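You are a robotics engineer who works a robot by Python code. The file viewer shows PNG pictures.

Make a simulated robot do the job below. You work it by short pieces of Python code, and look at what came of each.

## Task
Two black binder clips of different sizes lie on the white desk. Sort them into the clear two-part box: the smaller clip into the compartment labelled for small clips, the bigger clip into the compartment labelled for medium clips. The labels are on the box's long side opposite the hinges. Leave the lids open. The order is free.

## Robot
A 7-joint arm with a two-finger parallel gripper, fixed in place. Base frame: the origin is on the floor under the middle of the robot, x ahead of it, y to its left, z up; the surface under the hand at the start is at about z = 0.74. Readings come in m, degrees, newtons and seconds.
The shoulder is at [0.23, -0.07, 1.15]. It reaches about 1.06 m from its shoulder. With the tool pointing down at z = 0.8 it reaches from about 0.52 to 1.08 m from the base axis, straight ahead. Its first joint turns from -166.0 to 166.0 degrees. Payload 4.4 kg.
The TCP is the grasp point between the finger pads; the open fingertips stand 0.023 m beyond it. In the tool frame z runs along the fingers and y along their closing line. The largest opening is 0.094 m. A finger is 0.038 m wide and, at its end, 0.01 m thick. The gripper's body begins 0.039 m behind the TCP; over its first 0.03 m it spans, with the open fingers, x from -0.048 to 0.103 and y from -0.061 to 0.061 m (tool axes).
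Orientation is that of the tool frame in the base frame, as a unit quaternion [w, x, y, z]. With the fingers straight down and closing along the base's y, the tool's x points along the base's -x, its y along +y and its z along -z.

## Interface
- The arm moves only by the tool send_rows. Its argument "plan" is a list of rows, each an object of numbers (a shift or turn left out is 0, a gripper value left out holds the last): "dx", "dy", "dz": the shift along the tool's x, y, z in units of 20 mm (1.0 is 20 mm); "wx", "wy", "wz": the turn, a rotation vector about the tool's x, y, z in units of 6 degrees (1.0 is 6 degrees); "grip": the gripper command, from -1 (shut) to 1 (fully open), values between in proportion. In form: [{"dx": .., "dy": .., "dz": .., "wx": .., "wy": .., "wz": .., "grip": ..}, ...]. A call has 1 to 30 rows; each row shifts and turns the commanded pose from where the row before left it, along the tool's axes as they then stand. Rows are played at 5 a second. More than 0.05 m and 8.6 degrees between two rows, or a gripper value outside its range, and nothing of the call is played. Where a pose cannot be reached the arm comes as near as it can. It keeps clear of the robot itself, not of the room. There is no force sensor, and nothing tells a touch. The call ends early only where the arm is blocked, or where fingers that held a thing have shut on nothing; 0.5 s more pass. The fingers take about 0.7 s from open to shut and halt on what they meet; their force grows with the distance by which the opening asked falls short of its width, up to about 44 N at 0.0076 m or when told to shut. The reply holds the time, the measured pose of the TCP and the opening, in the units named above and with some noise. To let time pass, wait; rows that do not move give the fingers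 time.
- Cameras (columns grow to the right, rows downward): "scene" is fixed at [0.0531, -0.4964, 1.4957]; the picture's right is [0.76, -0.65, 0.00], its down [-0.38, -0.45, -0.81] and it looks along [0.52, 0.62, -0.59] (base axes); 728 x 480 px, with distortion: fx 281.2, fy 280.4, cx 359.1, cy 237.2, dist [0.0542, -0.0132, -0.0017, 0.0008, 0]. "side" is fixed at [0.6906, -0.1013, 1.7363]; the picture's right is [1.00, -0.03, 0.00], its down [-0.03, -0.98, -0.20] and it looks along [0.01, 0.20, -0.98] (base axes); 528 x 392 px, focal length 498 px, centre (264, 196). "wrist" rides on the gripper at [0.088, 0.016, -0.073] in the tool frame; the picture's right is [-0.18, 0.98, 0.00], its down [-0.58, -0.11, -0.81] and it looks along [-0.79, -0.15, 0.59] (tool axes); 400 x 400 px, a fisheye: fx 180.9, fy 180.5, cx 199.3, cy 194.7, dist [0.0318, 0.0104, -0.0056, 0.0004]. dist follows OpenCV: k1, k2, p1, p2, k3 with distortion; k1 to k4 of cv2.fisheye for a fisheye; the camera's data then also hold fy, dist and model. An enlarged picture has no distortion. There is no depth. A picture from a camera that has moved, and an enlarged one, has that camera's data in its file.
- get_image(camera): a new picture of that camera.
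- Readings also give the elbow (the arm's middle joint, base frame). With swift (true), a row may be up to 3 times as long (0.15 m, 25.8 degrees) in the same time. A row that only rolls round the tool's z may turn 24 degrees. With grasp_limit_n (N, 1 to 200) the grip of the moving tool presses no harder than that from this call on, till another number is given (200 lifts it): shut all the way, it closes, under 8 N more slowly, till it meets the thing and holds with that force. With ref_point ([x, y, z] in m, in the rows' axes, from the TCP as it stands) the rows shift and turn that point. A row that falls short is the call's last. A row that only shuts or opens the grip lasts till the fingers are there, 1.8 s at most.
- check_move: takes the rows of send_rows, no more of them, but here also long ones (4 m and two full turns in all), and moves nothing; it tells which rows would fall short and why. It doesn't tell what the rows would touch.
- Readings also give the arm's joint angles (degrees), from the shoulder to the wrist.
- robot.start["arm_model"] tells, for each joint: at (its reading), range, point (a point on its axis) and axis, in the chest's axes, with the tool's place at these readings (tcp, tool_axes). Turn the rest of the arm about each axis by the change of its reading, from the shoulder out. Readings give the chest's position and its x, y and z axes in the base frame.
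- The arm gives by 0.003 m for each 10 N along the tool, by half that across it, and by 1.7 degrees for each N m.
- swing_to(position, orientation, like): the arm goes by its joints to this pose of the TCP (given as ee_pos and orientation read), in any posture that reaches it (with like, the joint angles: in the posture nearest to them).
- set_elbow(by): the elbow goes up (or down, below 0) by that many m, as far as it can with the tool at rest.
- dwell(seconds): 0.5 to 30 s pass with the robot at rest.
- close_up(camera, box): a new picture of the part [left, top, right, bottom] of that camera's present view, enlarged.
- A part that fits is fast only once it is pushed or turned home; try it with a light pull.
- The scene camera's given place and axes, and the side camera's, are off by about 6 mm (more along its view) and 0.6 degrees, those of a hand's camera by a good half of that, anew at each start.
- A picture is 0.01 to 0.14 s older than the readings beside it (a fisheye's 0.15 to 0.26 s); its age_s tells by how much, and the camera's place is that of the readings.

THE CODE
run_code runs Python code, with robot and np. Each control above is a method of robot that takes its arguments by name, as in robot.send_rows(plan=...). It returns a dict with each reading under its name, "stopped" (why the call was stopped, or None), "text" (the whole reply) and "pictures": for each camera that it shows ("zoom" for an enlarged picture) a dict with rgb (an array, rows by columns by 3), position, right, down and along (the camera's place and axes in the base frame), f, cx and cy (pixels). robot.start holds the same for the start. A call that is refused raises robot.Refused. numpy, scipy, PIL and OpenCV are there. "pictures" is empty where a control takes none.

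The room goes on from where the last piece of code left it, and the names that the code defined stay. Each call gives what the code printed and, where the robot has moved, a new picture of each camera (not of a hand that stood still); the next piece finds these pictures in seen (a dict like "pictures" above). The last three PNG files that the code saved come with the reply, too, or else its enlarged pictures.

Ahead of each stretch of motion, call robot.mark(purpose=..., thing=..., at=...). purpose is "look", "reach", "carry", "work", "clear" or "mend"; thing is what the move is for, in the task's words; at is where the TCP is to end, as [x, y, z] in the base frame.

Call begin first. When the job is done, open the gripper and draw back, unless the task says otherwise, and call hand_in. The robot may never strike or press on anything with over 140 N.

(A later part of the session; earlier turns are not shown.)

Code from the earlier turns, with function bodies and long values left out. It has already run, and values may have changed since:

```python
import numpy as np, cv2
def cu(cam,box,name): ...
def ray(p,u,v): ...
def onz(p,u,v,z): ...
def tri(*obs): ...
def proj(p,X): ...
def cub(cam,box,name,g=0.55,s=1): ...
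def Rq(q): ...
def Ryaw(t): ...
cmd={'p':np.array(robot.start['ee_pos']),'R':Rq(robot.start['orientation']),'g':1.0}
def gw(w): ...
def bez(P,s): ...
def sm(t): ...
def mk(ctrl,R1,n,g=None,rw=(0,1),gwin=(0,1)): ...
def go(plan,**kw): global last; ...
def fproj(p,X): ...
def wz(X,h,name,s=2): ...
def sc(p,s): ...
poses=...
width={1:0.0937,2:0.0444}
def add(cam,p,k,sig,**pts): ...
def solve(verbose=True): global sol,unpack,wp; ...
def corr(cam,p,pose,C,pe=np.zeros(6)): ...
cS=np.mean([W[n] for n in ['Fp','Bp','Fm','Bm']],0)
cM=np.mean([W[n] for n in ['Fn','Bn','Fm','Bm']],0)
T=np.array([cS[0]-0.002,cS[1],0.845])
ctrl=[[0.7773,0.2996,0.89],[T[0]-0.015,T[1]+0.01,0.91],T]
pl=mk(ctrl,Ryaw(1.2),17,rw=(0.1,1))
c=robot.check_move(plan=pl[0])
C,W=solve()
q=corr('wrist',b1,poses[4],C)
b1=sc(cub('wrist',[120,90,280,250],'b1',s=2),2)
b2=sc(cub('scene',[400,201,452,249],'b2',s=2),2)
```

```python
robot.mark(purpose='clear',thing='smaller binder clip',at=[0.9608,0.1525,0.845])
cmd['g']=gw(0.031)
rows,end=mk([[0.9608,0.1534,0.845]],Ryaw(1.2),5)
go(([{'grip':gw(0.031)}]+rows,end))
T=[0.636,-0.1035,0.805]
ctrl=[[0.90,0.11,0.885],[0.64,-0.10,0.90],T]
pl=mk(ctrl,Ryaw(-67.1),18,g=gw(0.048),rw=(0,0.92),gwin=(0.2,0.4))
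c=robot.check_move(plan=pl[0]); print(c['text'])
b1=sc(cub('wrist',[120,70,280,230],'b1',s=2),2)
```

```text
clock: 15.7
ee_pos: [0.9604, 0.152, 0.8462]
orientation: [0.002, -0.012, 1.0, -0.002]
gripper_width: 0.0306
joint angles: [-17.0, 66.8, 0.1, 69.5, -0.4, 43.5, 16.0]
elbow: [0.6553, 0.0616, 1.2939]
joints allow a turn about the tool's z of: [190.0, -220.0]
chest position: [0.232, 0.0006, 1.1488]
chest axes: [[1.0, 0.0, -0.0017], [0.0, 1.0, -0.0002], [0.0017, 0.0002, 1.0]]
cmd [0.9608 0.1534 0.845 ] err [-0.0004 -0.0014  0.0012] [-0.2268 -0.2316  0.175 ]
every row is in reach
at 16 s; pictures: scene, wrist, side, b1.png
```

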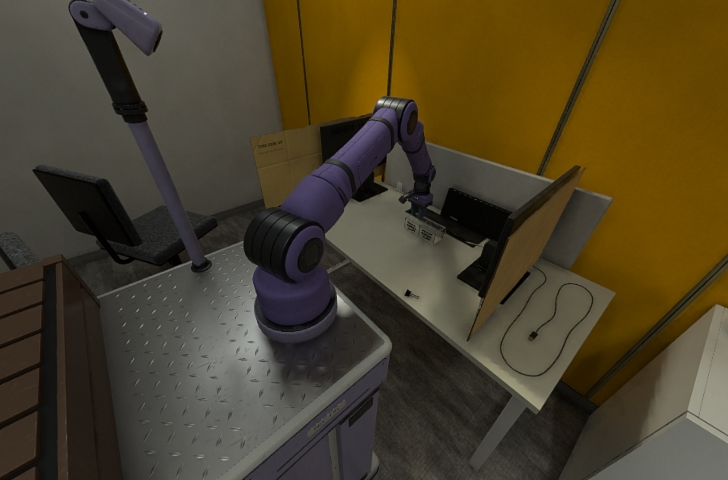

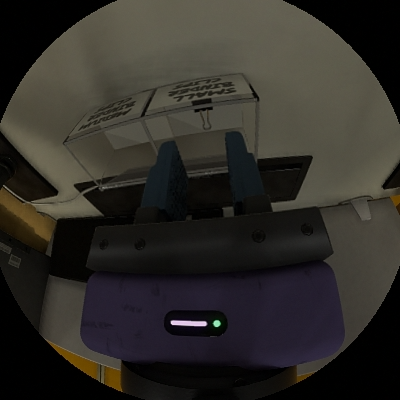

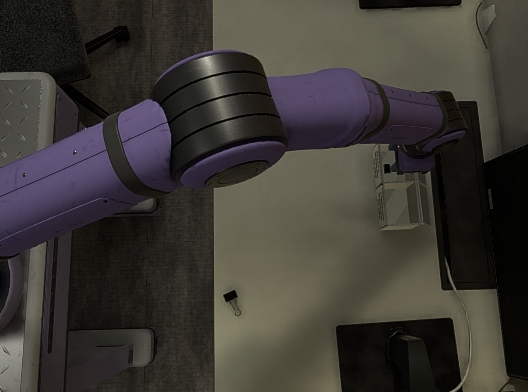

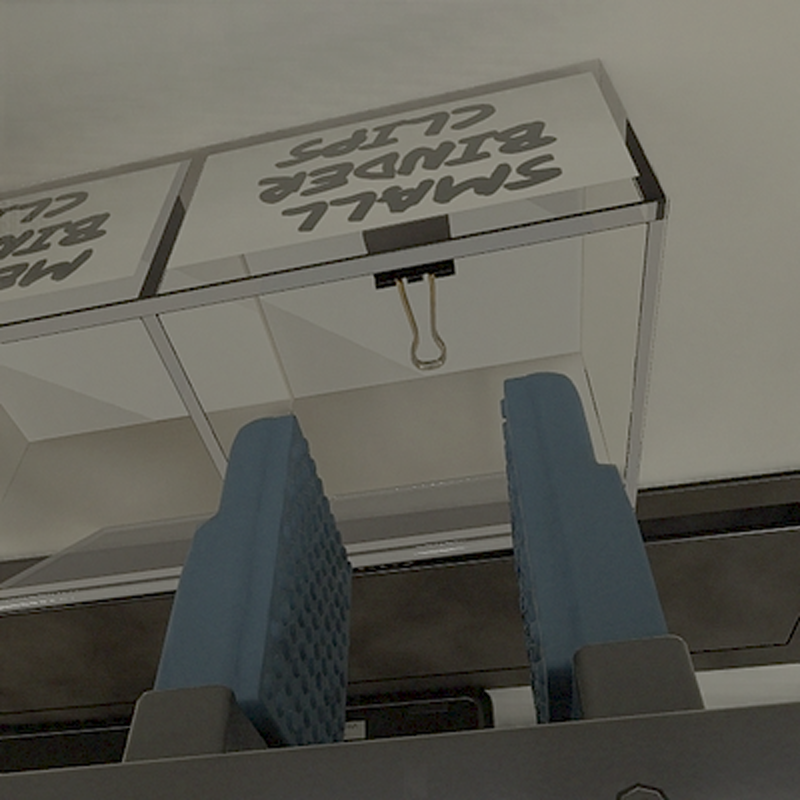

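```python
poses[5]=(np.array(last['ee_pos']),Rq(last['orientation'])); width[5]=0.0306
add('wrist',b1,5,2,Fp=(657,210),Fm=(147,307),Fpb=(598,59))
robot.mark(purpose='reach',thing='bigger binder clip',at=[0.636,-0.1045,0.766])
go(pl)
s3=wz([0.638,-0.108,0.745],38,'s3')
c2=sc(cub('scene',[385,262,440,308],'c2',s=2),2)
```

```text
clock: 19.7
ee_pos: [0.6364, -0.1045, 0.8072]
orientation: [0.002, 0.552, 0.834, -0.002]
gripper_width: 0.0465
joint angles: [6.5, 52.6, 2.0, 131.8, 22.3, -5.0, 39.6]
elbow: [0.6236, -0.1123, 1.3982]
joints allow a turn about the tool's z of: [200.0, -330.0]
chest position: [0.2319, -0.0012, 1.15]
chest axes: [[1.0, -0.0001, -0.0015], [0.0001, 1.0, 0.0003], [0.0015, -0.0003, 1.0]]
cmd [ 0.636  -0.1035  0.805 ] err [ 0.0004 -0.001   0.0022] [-0.3176 -0.0643  0.1012]
at 20 s; pictures: scene, wrist, side, s3.png, c2.png
```

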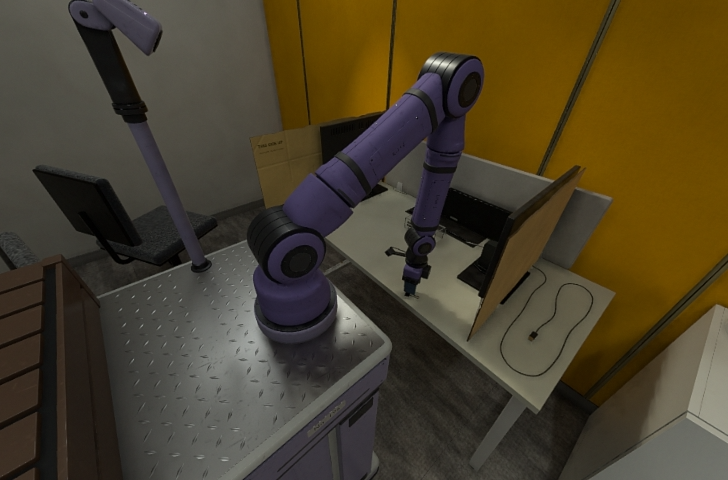

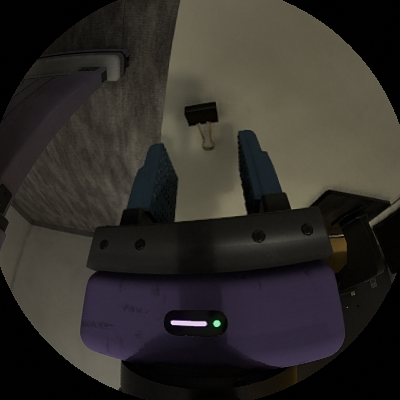

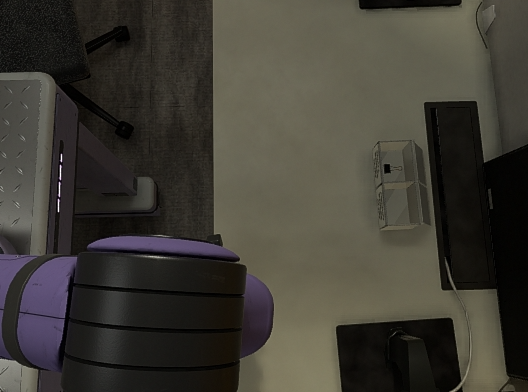

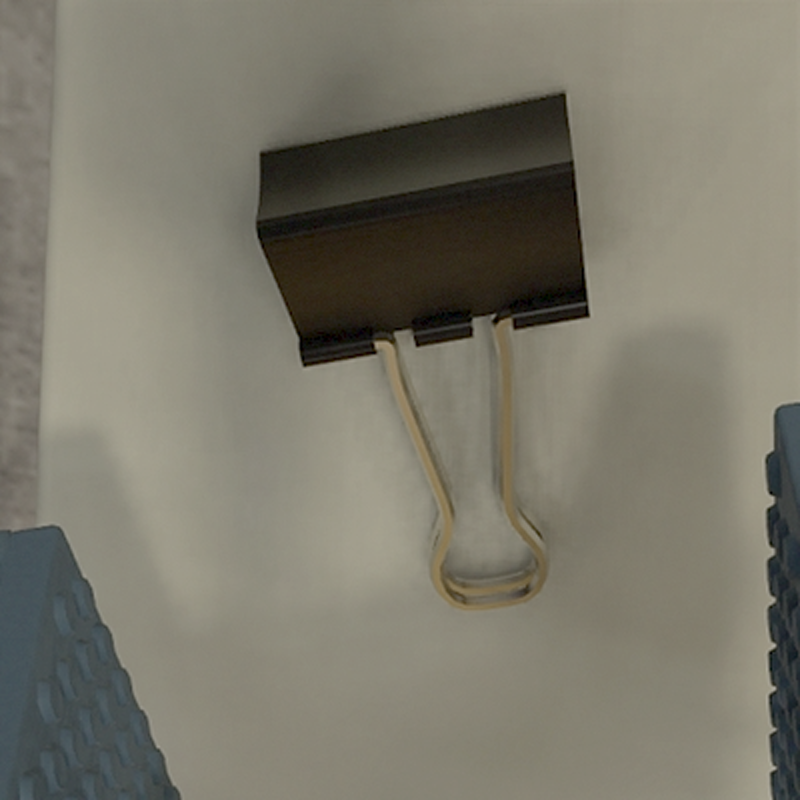

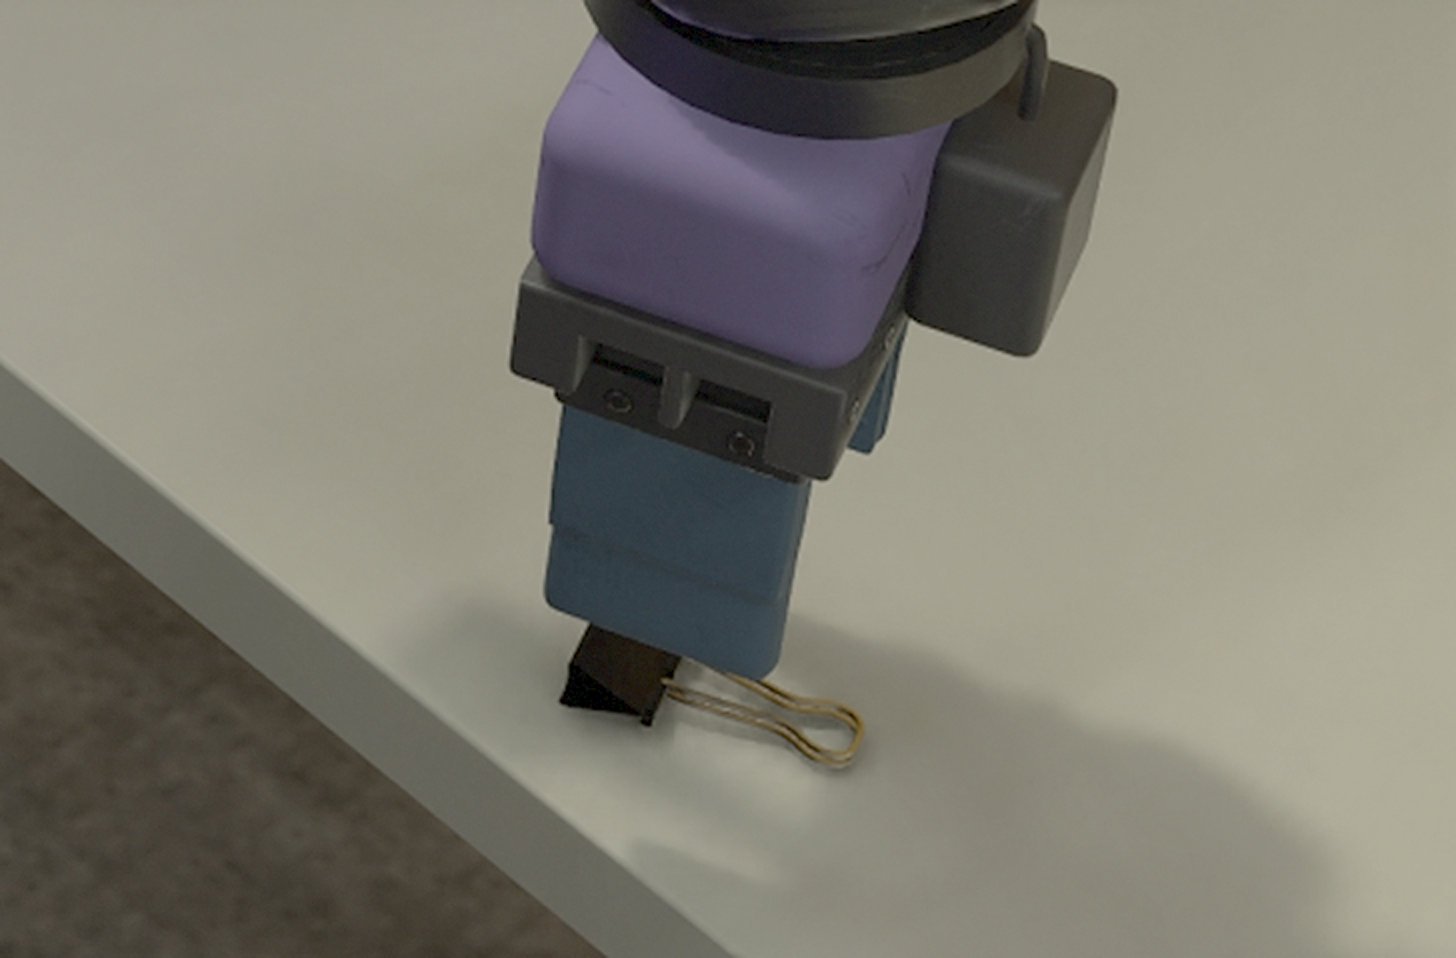

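```python
poses[6]=(np.array(last['ee_pos']),Rq(last['orientation'])); width[6]=0.0465
q=corr('wrist',s3,poses[6],C)
P,R=poses[6]
for n,uv,z in [('bbA',(261,153),0.74),('bbB',(566,93),0.74),('btA',(257,226),0.7508),('btB',(574,165),0.7508),('bjA',(301,350),0.7452),('bjB',(588,302),0.7452),('btip',(494,608),0.746)]:
    X=onz(q,*uv,z); print(n,X,R.inv().apply(X-P),W.get(n))
add('wrist',s3,6,5,btA=(257,226),btB=(574,165),bjA=(301,350),bjB=(588,302),btip=(494,604),bbA=(261,153))
add('scene',c2,6,2,bbA=(561,703))
C,W=solve()
```

```text
bbA [ 0.6194 -0.0923  0.74  ] [ 0.0183 -0.0108  0.0671] None
bbB [ 0.6424 -0.0825  0.74  ] [0.0182 0.0142 0.0671] None
btA [ 0.6196 -0.0925  0.7508] [ 0.0179 -0.0107  0.0563] [ 0.6175 -0.0936  0.7508]
btB [ 0.6425 -0.0828  0.7508] [0.0179 0.0141 0.0563] [ 0.6414 -0.0836  0.7508]
bjA [ 0.6251 -0.1057  0.7452] [ 0.0036 -0.0108  0.062 ] [ 0.6228 -0.1074  0.7451]
bjB [ 0.6482 -0.0963  0.7452] [0.0033 0.0141 0.062 ] [ 0.6471 -0.097   0.7452]
btip [ 0.6485 -0.1292  0.746 ] [-0.0271  0.0016  0.0613] [ 0.6472 -0.1336  0.7465]
cost 49.503159847635914 305
scene [ 0.0012 -0.0093  0.0069 -0.0152  0.0011  0.0034] [0.0021 0.0031 0.0027 0.0022 0.0021 0.0017]
side [ 0.0071  0.0023 -0.0009 -0.004  -0.001   0.0039] [0.0029 0.0028 0.0018 0.0027 0.0028 0.0018]
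wrist [-0.0042 -0.0035  0.0012 -0.001  -0.0014  0.0029] [0.0005 0.0002 0.0008 0.0014 0.0021 0.0022]
[ 0.0265  0.0394  0.0217 -0.0487  0.0185  0.0008  0.023 ]
Bm [0.9957 0.1119 0.8013] [0.0011 0.0008 0.0012]
Bn [0.997  0.0293 0.8014] [0.0012 0.0008 0.0012]
Bp [0.9933 0.1944 0.8013] [0.0009 0.0006 0.0012]
Fm [0.9324 0.1108 0.8012] [0.0007 0.0005 0.0011]
Fn [0.9343 0.0282 0.801 ] [0.0009 0.0007 0.0012]
Fnb [0.9346 0.0275 0.7399] [0.0012 0.0008 0.0013]
Fp [0.9308 0.1931 0.8012] [0.0006 0.0004 0.0011]
Fpb [0.9293 0.1944 0.7397] [0.0007 0.0005 0.0013]
bbA [ 0.619  -0.0931  0.7389] [0.0006 0.0007 0.0014]
bjA [ 0.6246 -0.1073  0.7435] [0.0007 0.0008 0.0014]
bjB [ 0.6483 -0.0972  0.7438] [0.0007 0.0007 0.0014]
btA [ 0.619  -0.0936  0.7494] [0.0006 0.0007 0.0014]
btB [ 0.6425 -0.0836  0.7495] [0.0006 0.0007 0.0014]
btip [ 0.6492 -0.133   0.7436] [0.0007 0.0009 0.0017]
dot [1.1157 0.0524 0.7422] [0.0014 0.0009 0.0017]
sbL [0.7839 0.2843 0.7393] [0.0005 0.0006 0.0011]
sbR [0.7657 0.2892 0.7393] [0.0005 0.0006 0.0011]
sjL [0.7873 0.2956 0.7427] [0.0006 0.0007 0.0012]
sjR [0.7688 0.3003 0.7432] [0.0005 0.0007 0.0012]
stL [0.7837 0.2842 0.7469] [0.0007 0.0008 0.0016]
stR [0.7654 0.289  0.7471] [0.0005 0.0008 0.0015]
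stip [0.7845 0.3218 0.7423] [0.0006 0.0008 0.0012]
tr1 [1.0586 0.2839 0.7418] [0.0012 0.0011 0.0019]
tr2 [1.1429 0.2839 0.7415] [0.0015 0.0011 0.002 ]
  out scene 1 S4 [-0.0234 -1.96  ]
  out scene 2 stR [1.8339 1.5574]
  out wrist 1 sjL [-0.1215 -2.2622]
  out wrist 1 stR [0.7375 2.0879]
  out scene 3 S1 [-0.0846 -2.0356]
  out scene 3 S2 [-0.1801 -1.9173]
  out wrist 6 btip [-0.088   3.0797]
at 20 s; pictures: none, as the robot has not moved
```

```python
robot.mark(purpose='reach',thing='bigger binder clip',at=[0.6374,-0.1038,0.7655])
go(mk([[0.637,-0.1028,0.785],[0.637,-0.1028,0.7635]],Ryaw(-67.2),5))
assert last['stopped'] is None and abs(last['ee_pos'][2]-0.7652)<0.002
go(([{'grip':-1}],{'g':-1}),grasp_limit_n=16)
a1=sc(cub('wrist',[155,110,255,210],'a1',s=2),2)
c2=sc(cub('scene',[388,272,438,312],'c2',s=2),2)
```

```text
clock: 20.9
ee_pos: [0.6381, -0.1046, 0.7647]
orientation: [0.002, 0.552, 0.834, -0.003]
gripper_width: 0.0465
joint angles: [7.8, 58.3, 3.2, 129.2, 21.8, -8.2, 39.4]
elbow: [0.6451, -0.1239, 1.3585]
joints allow a turn about the tool's z of: [220.0, -340.0]
chest position: [0.2319, -0.0012, 1.15]
chest axes: [[1.0, 0.0, -0.0015], [0.0, 1.0, 0.0004], [0.0015, -0.0004, 1.0]]
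cmd [ 0.637  -0.1028  0.7635] err [ 0.0011 -0.0018  0.0012] [-0.4131 -0.0006  0.2012]
clock: 23.0
ee_pos: [0.638, -0.1057, 0.7654]
orientation: [0.002, 0.553, 0.833, -0.003]
gripper_width: 0.0253
joint angles: [7.6, 58.3, 3.0, 129.1, 21.9, -8.0, 39.4]
elbow: [0.6434, -0.1219, 1.358]
joints allow a turn about the tool's z of: [220.0, -340.0]
chest position: [0.2318, -0.0012, 1.15]
chest axes: [[1.0, 0.0, -0.0014], [0.0, 1.0, 0.0004], [0.0014, -0.0004, 1.0]]
cmd [ 0.637  -0.1028  0.7635] err [ 0.001  -0.0029  0.0019] [-0.4132 -0.0006  0.0424]
at 23 s; pictures: scene, wrist, side, a1.png, c2.png
```

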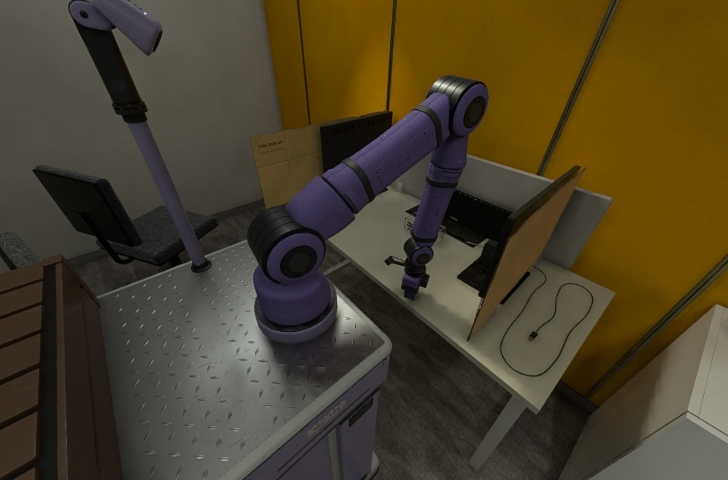

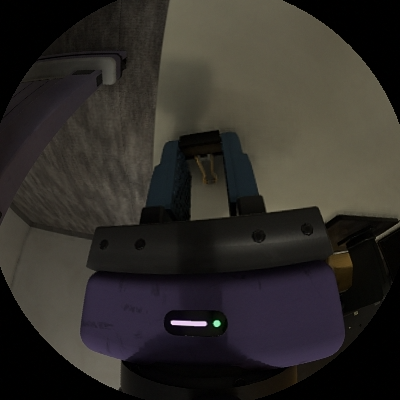

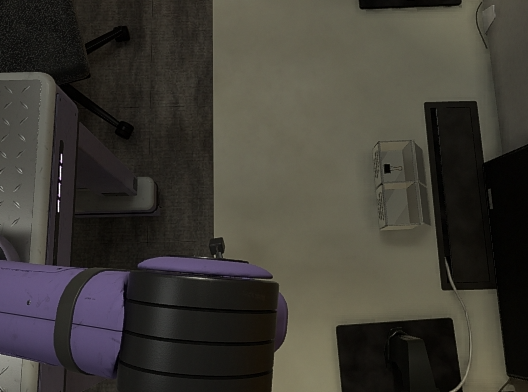

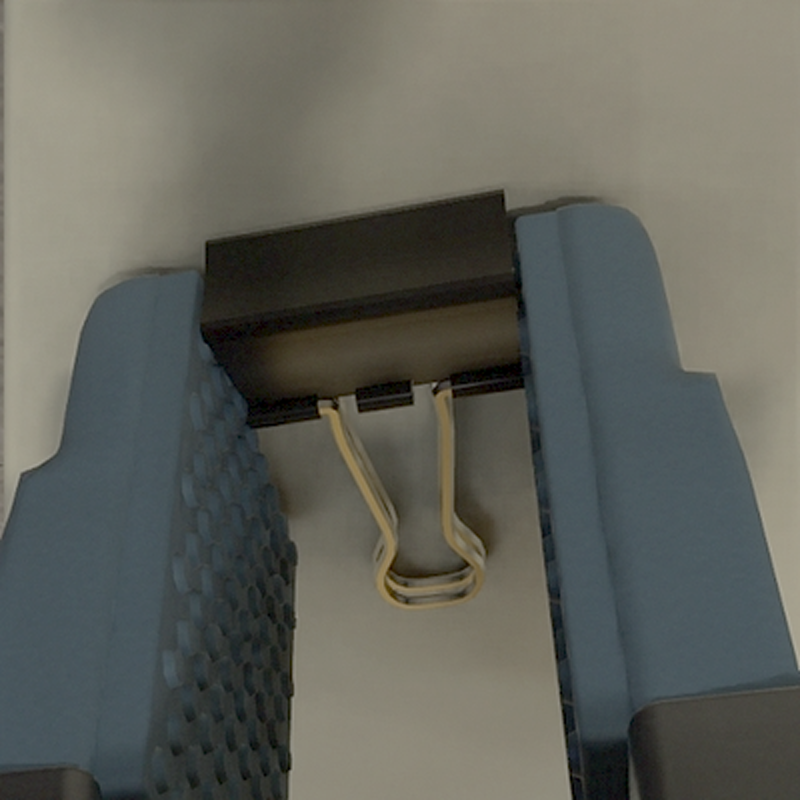

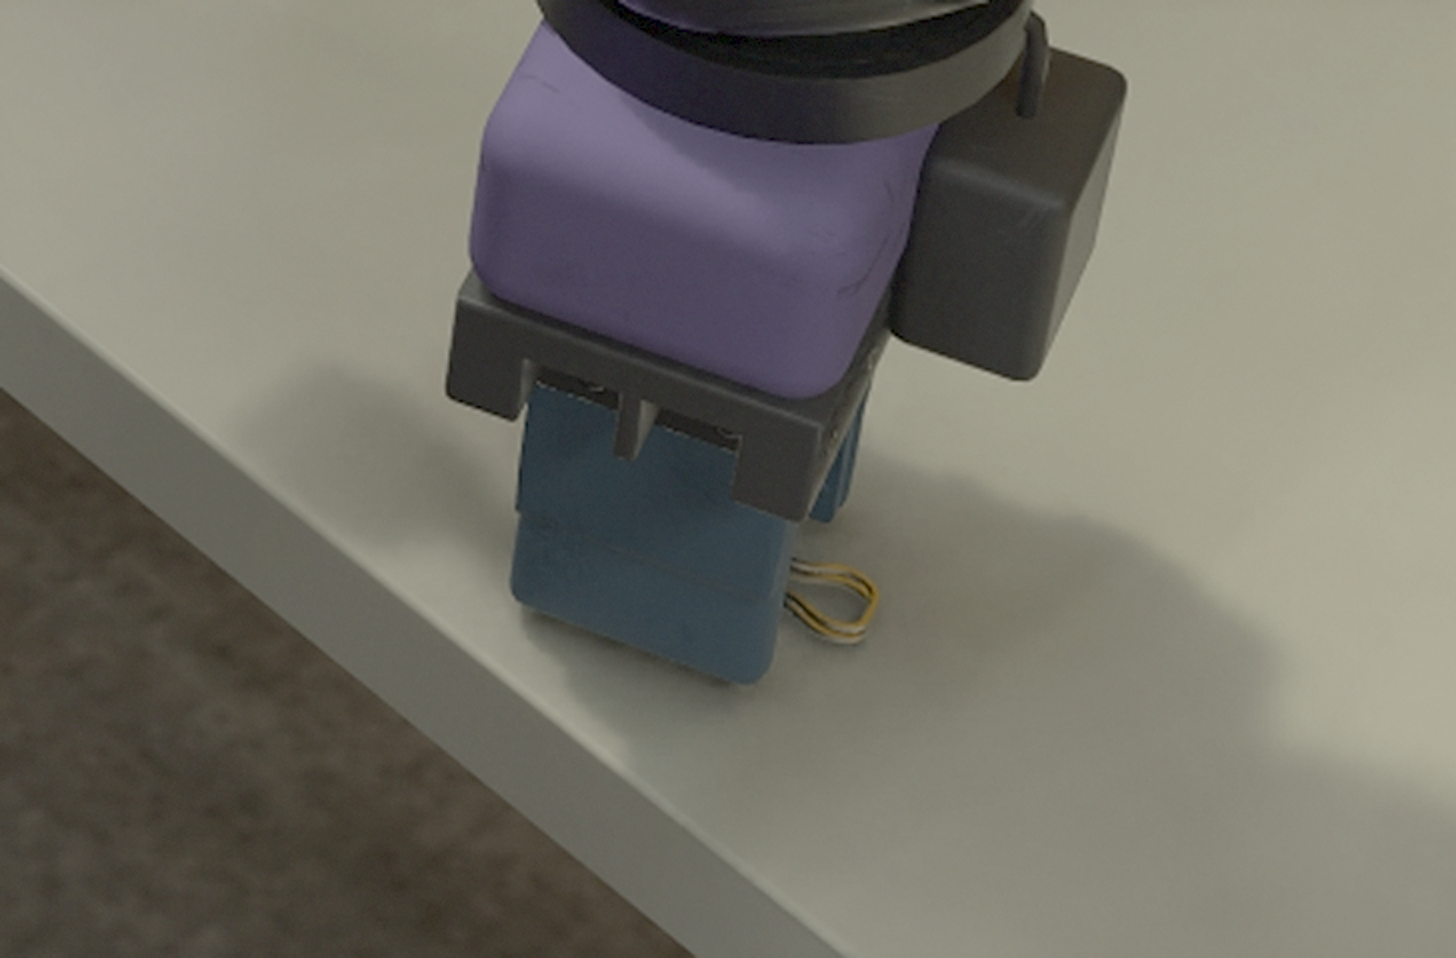

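```python
cM=np.mean([W[n] for n in ['Fn','Bn','Fm','Bm']],0); print(cM)
T=np.array([cM[0]-0.0045,cM[1]+0.002,0.843])
ctrl=[[0.637,-0.1028,0.90],[T[0]-0.03,T[1]-0.015,0.915],T]
pl=mk(ctrl,Ryaw(1.2),19,rw=(0.1,1))
c=robot.check_move(plan=pl[0]); print(c['text'])
if 'every row' in c['text']:
    robot.mark(purpose='carry',thing='bigger binder clip to the medium-clips compartment',at=[float(T[0]),float(cM[1]),0.771])
    go(pl)
    b1=sc(cub('wrist',[120,70,280,230],'b1',s=2),2)
    b2=sc(cub('scene',[404,200,456,248],'b2',s=2),2)
    a3=sc(cub('wrist',[155,110,255,210],'a3',s=2),2)
```

```text
[0.9649 0.0701 0.8012]
every row is in reach
clock: 27.1
ee_pos: [0.9603, 0.071, 0.8447]
orientation: [0.0, -0.009, 1.0, -0.002]
gripper_width: 0.0253
joint angles: [-10.4, 65.0, 1.0, 74.2, -1.7, 40.8, 11.1]
elbow: [0.6629, 0.0106, 1.3076]
joints allow a turn about the tool's z of: [200.0, -220.0]
chest position: [0.2322, -0.0008, 1.1499]
chest axes: [[1.0, 0.0, -0.0017], [0.0, 1.0, 0.0], [0.0017, 0.0, 1.0]]
cmd [0.9604 0.0721 0.843 ] err [-0.0001 -0.0011  0.0017] [-0.2292 -0.0024 -0.1687]
at 27 s; pictures: scene, wrist, side, b1.png, b2.png, a3.png
```

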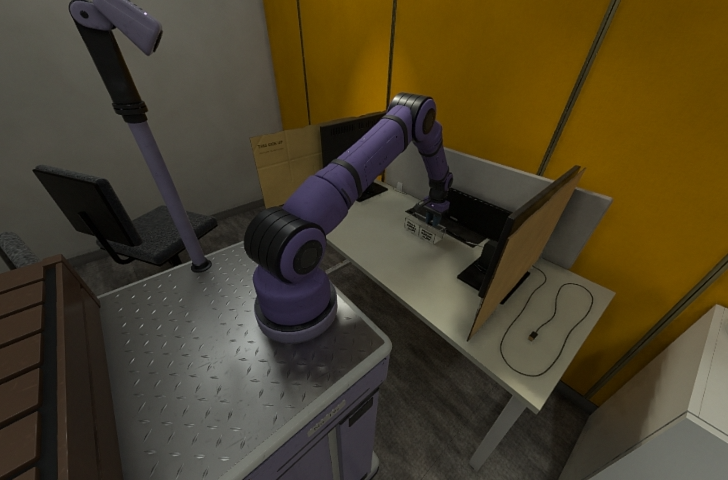

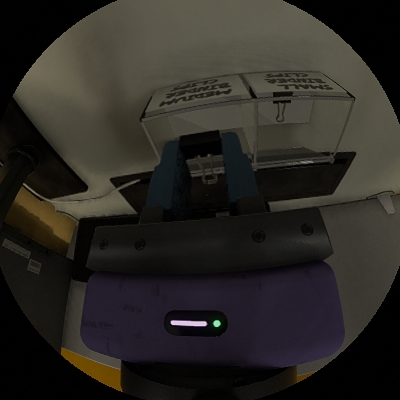

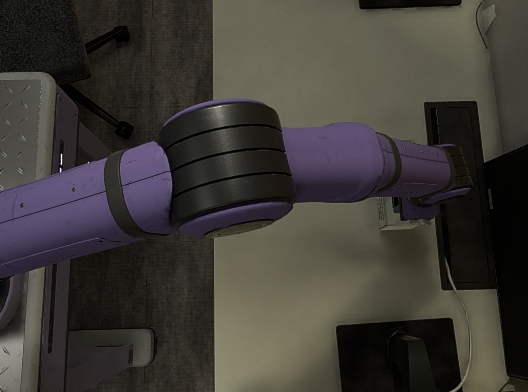

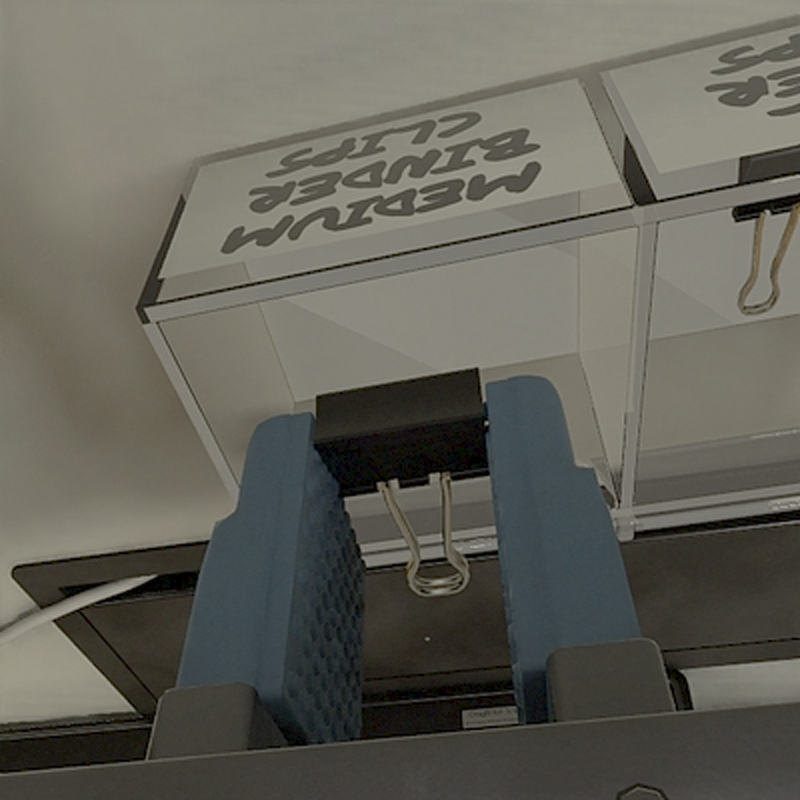

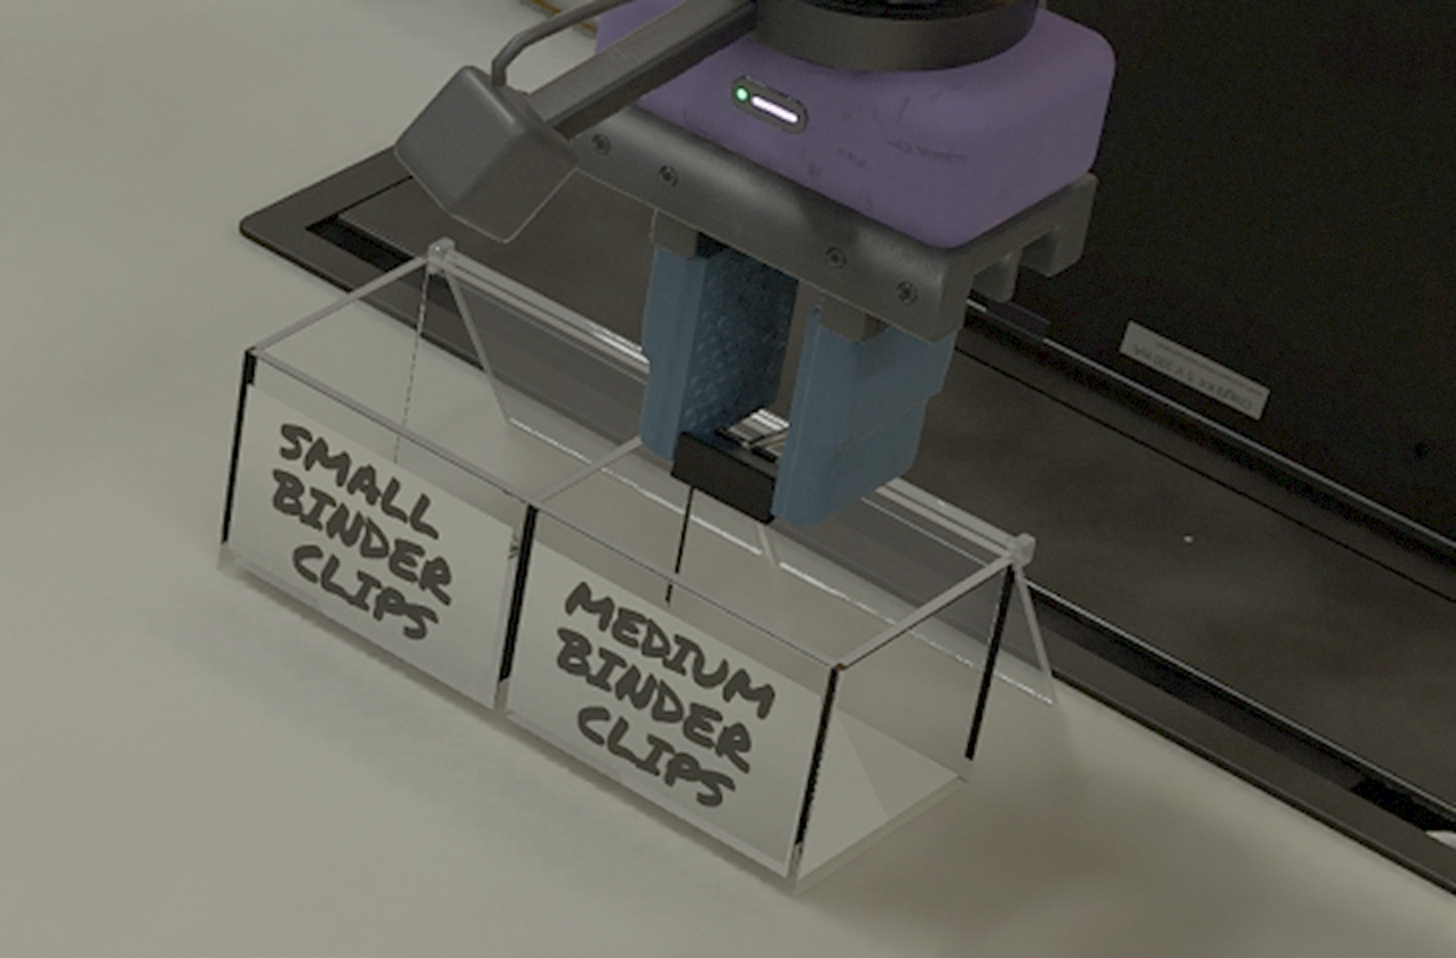

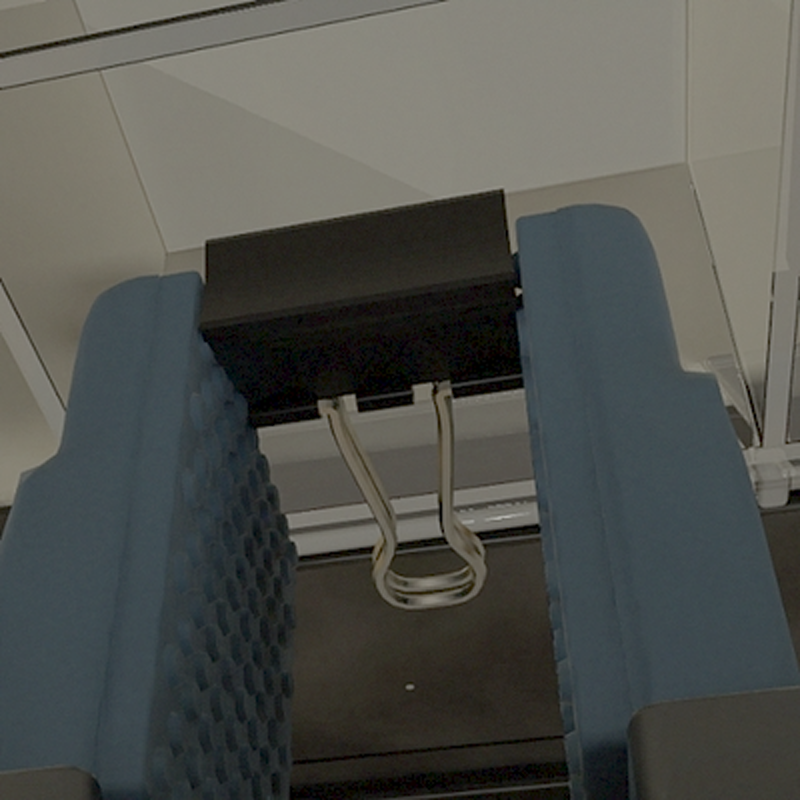

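```python
poses[7]=(np.array(last['ee_pos']),Rq(last['orientation'])); width[7]=0.0253
P,R=poses[7]
q=corr('wrist',b1,poses[7],C)
for n,uv in dict(Fm=(646,215),Fn=(148,314),Bm=(625,514),inFm=(638,225),inFn=(157,321)).items():
    X=onz(q,*uv,0.8012); print(n,X,R.inv().apply(X-P),W.get(n))
q=corr('wrist',a3,poses[7],C)
for n,uv,dz in [('spine',(206,241),0.0255),('spine',(504,189),0.0255),('tip',(433,608),0.020),('tip',(433,608),0.022)]:
    print(n,R.inv().apply(onz(q,*uv,P[2]-dz)-P))
```

```text
Fm [0.9324 0.11   0.8012] [0.0272 0.0396 0.0433] [0.9324 0.1108 0.8012]
Fn [0.9344 0.0305 0.8012] [ 0.0266 -0.0398  0.0437] [0.9343 0.0282 0.801 ]
Bm [0.9944 0.112  0.8012] [-0.0348  0.0406  0.0433] [0.9957 0.1119 0.8013]
inFm [0.9337 0.1089 0.8012] [0.0259 0.0386 0.0433] None
inFn [0.9358 0.0314 0.8012] [ 0.0252 -0.0389  0.0437] None
spine [ 0.0184 -0.0122  0.0255]
spine [0.0186 0.0128 0.0254]
tip [-0.0265  0.0005  0.02  ]
tip [-0.0289  0.0003  0.022 ]
at 27 s; pictures: none, as the robot has not moved
```

```python
robot.mark(purpose='carry',thing='bigger binder clip into the medium-clips compartment',at=[0.9606,0.0705,0.7705])
x,y=cmd['p'][0]-0.0007,cmd['p'][1]-0.0004
go(mk([[x,y,0.82],[x,y,0.7688]],Ryaw(1.2),8))
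b1=sc(cub('wrist',[100,80,310,260],'b1',s=2),2)
b2=sc(cub('scene',[400,201,452,249],'b2',s=2),2)
```

```text
clock: 29.0
ee_pos: [0.9601, 0.0707, 0.7709]
orientation: [0.0, -0.009, 1.0, -0.002]
gripper_width: 0.0253
joint angles: [-10.5, 72.3, 0.9, 70.1, -1.7, 37.5, 11.1]
elbow: [0.676, 0.0137, 1.2511]
joints allow a turn about the tool's z of: [190.0, -220.0]
chest position: [0.2321, -0.0008, 1.1499]
chest axes: [[1.0, 0.0, -0.0017], [0.0, 1.0, 0.0], [0.0017, 0.0, 1.0]]
cmd [0.9597 0.0717 0.7688] err [ 0.0004 -0.001   0.0021] [-0.2292 -0.0024 -0.1687]
at 29 s; pictures: scene, wrist, side, b1.png, b2.png
```

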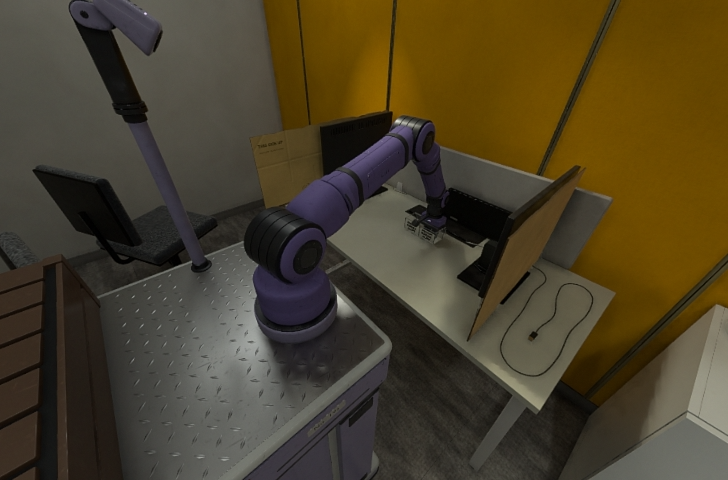

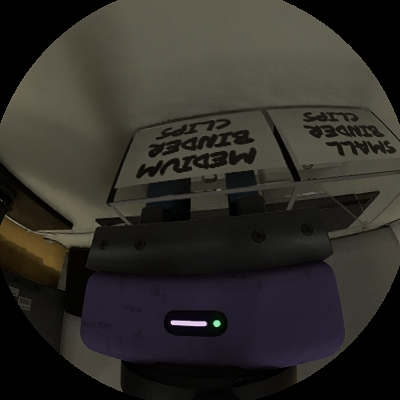

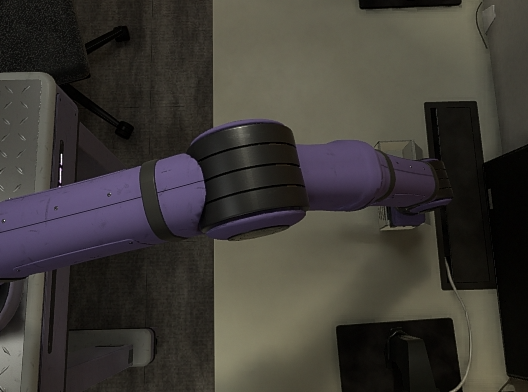

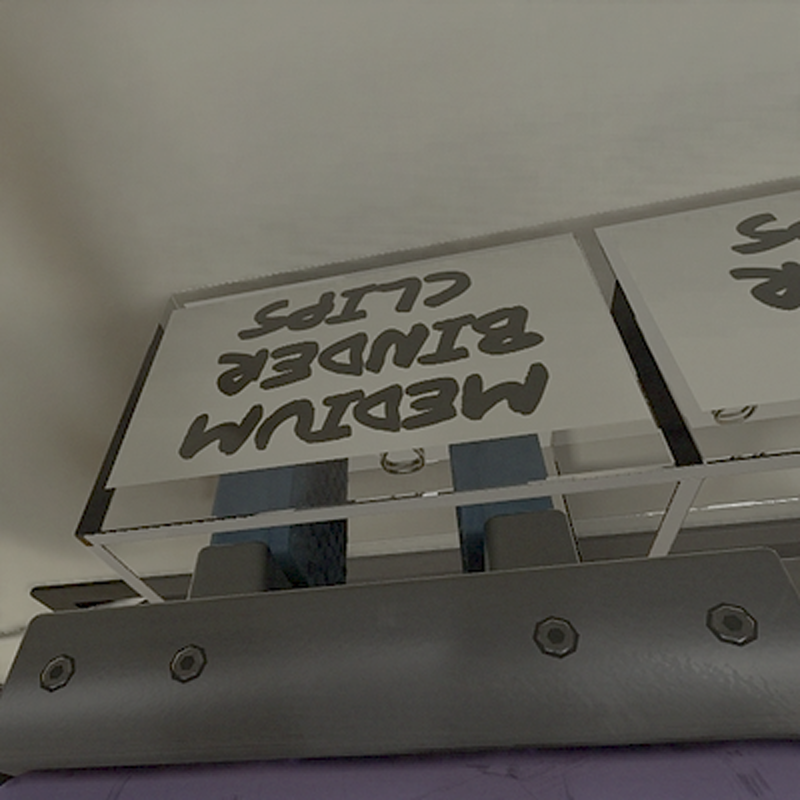

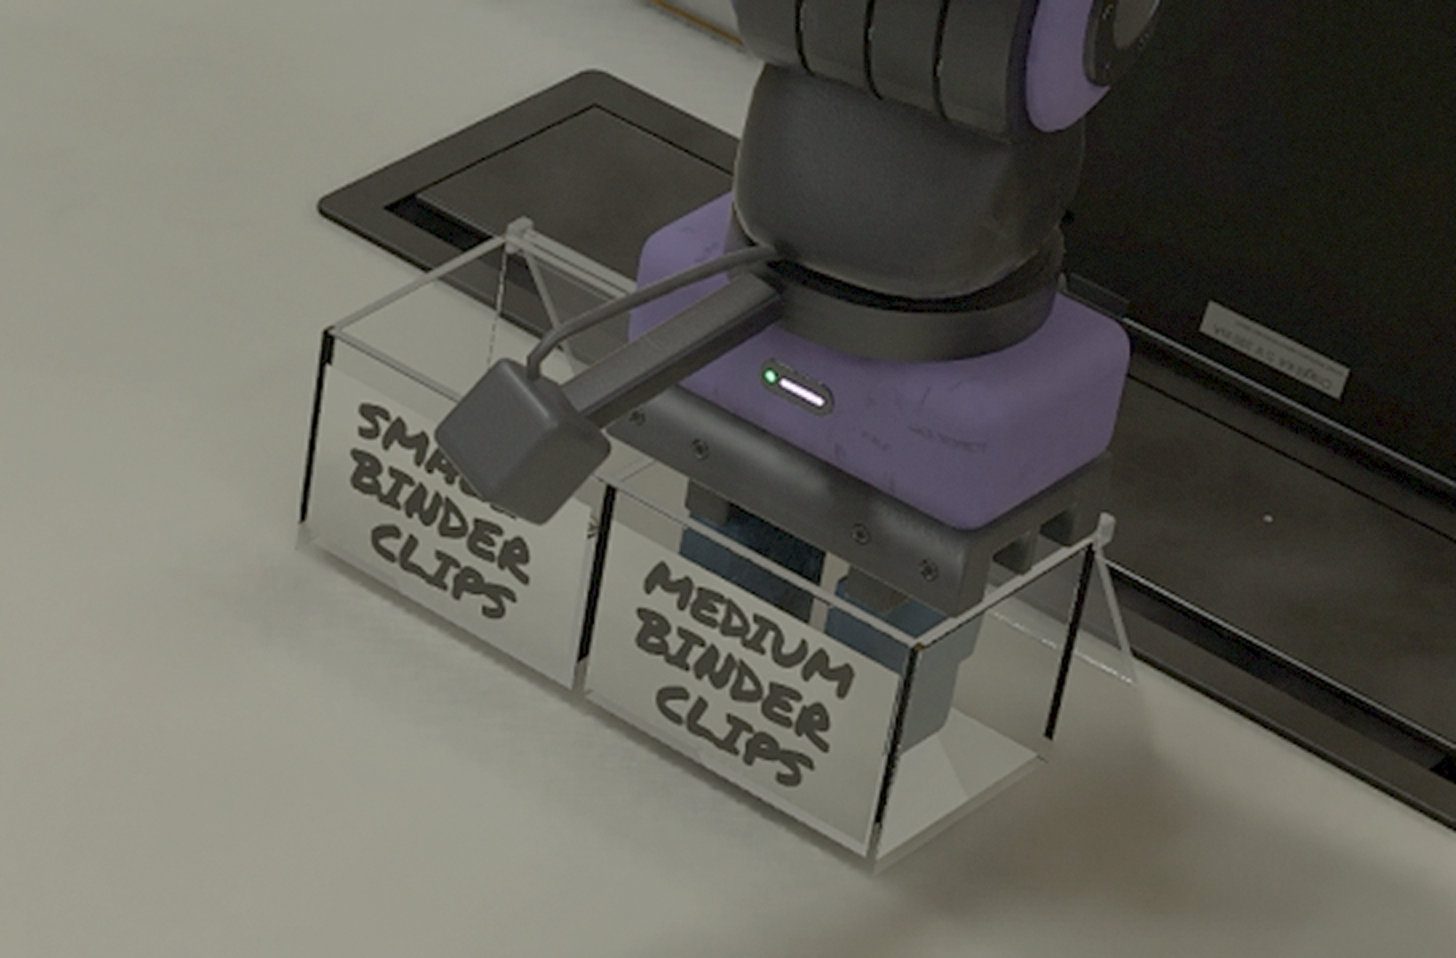

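```python
p0=cmd['p'].copy(); R=cmd['R']; g0=gw(0.0345)
def path(s):
    z=p0[2]+0.21*s; u=max(0,(z-0.85)/(p0[2]+0.21-0.85))
    return np.array([p0[0]-0.05*u*u,p0[1],z])
rows=[{'grip':g0}]; p=p0; n=12
for i in range(1,n+1):
    q=path(sm(i/n)); d=R.inv().apply(q-p)/0.02
    rows.append({'dx':float(d[0]),'dy':float(d[1]),'dz':float(d[2]),'grip':float(g0+(1-g0)*np.clip((q[2]-0.905)/0.065,0,1))}); p=q
robot.mark(purpose='clear',thing='bigger binder clip',at=[float(v) for v in p])
go((rows,{'p':p,'g':1.0}))
e1=cub('wrist',[140,60,280,170],'e1',s=2)
e2=cub('side',[345,130,455,240],'e2',s=2)
e3=cub('scene',[400,201,452,249],'e3',s=2)
```

```text
clock: 32.3
ee_pos: [0.9095, 0.0717, 0.98]
orientation: [0.0, -0.012, 1.0, -0.004]
gripper_width: 0.0935
joint angles: [-11.3, 48.4, 0.8, 87.8, -1.6, 43.8, 11.7]
elbow: [0.6013, 0.0045, 1.4289]
joints allow a turn about the tool's z of: [200.0, -220.0]
chest position: [0.2321, -0.0008, 1.1499]
chest axes: [[1.0, 0.0, -0.0016], [0.0, 1.0, 0.0], [0.0016, 0.0, 1.0]]
cmd [0.9097 0.0717 0.9788] err [-0.0002  0.      0.0012] [-0.4583 -0.0048  0.175 ]
at 32 s; pictures: scene, wrist, side, e1.png, e2.png, e3.png
```

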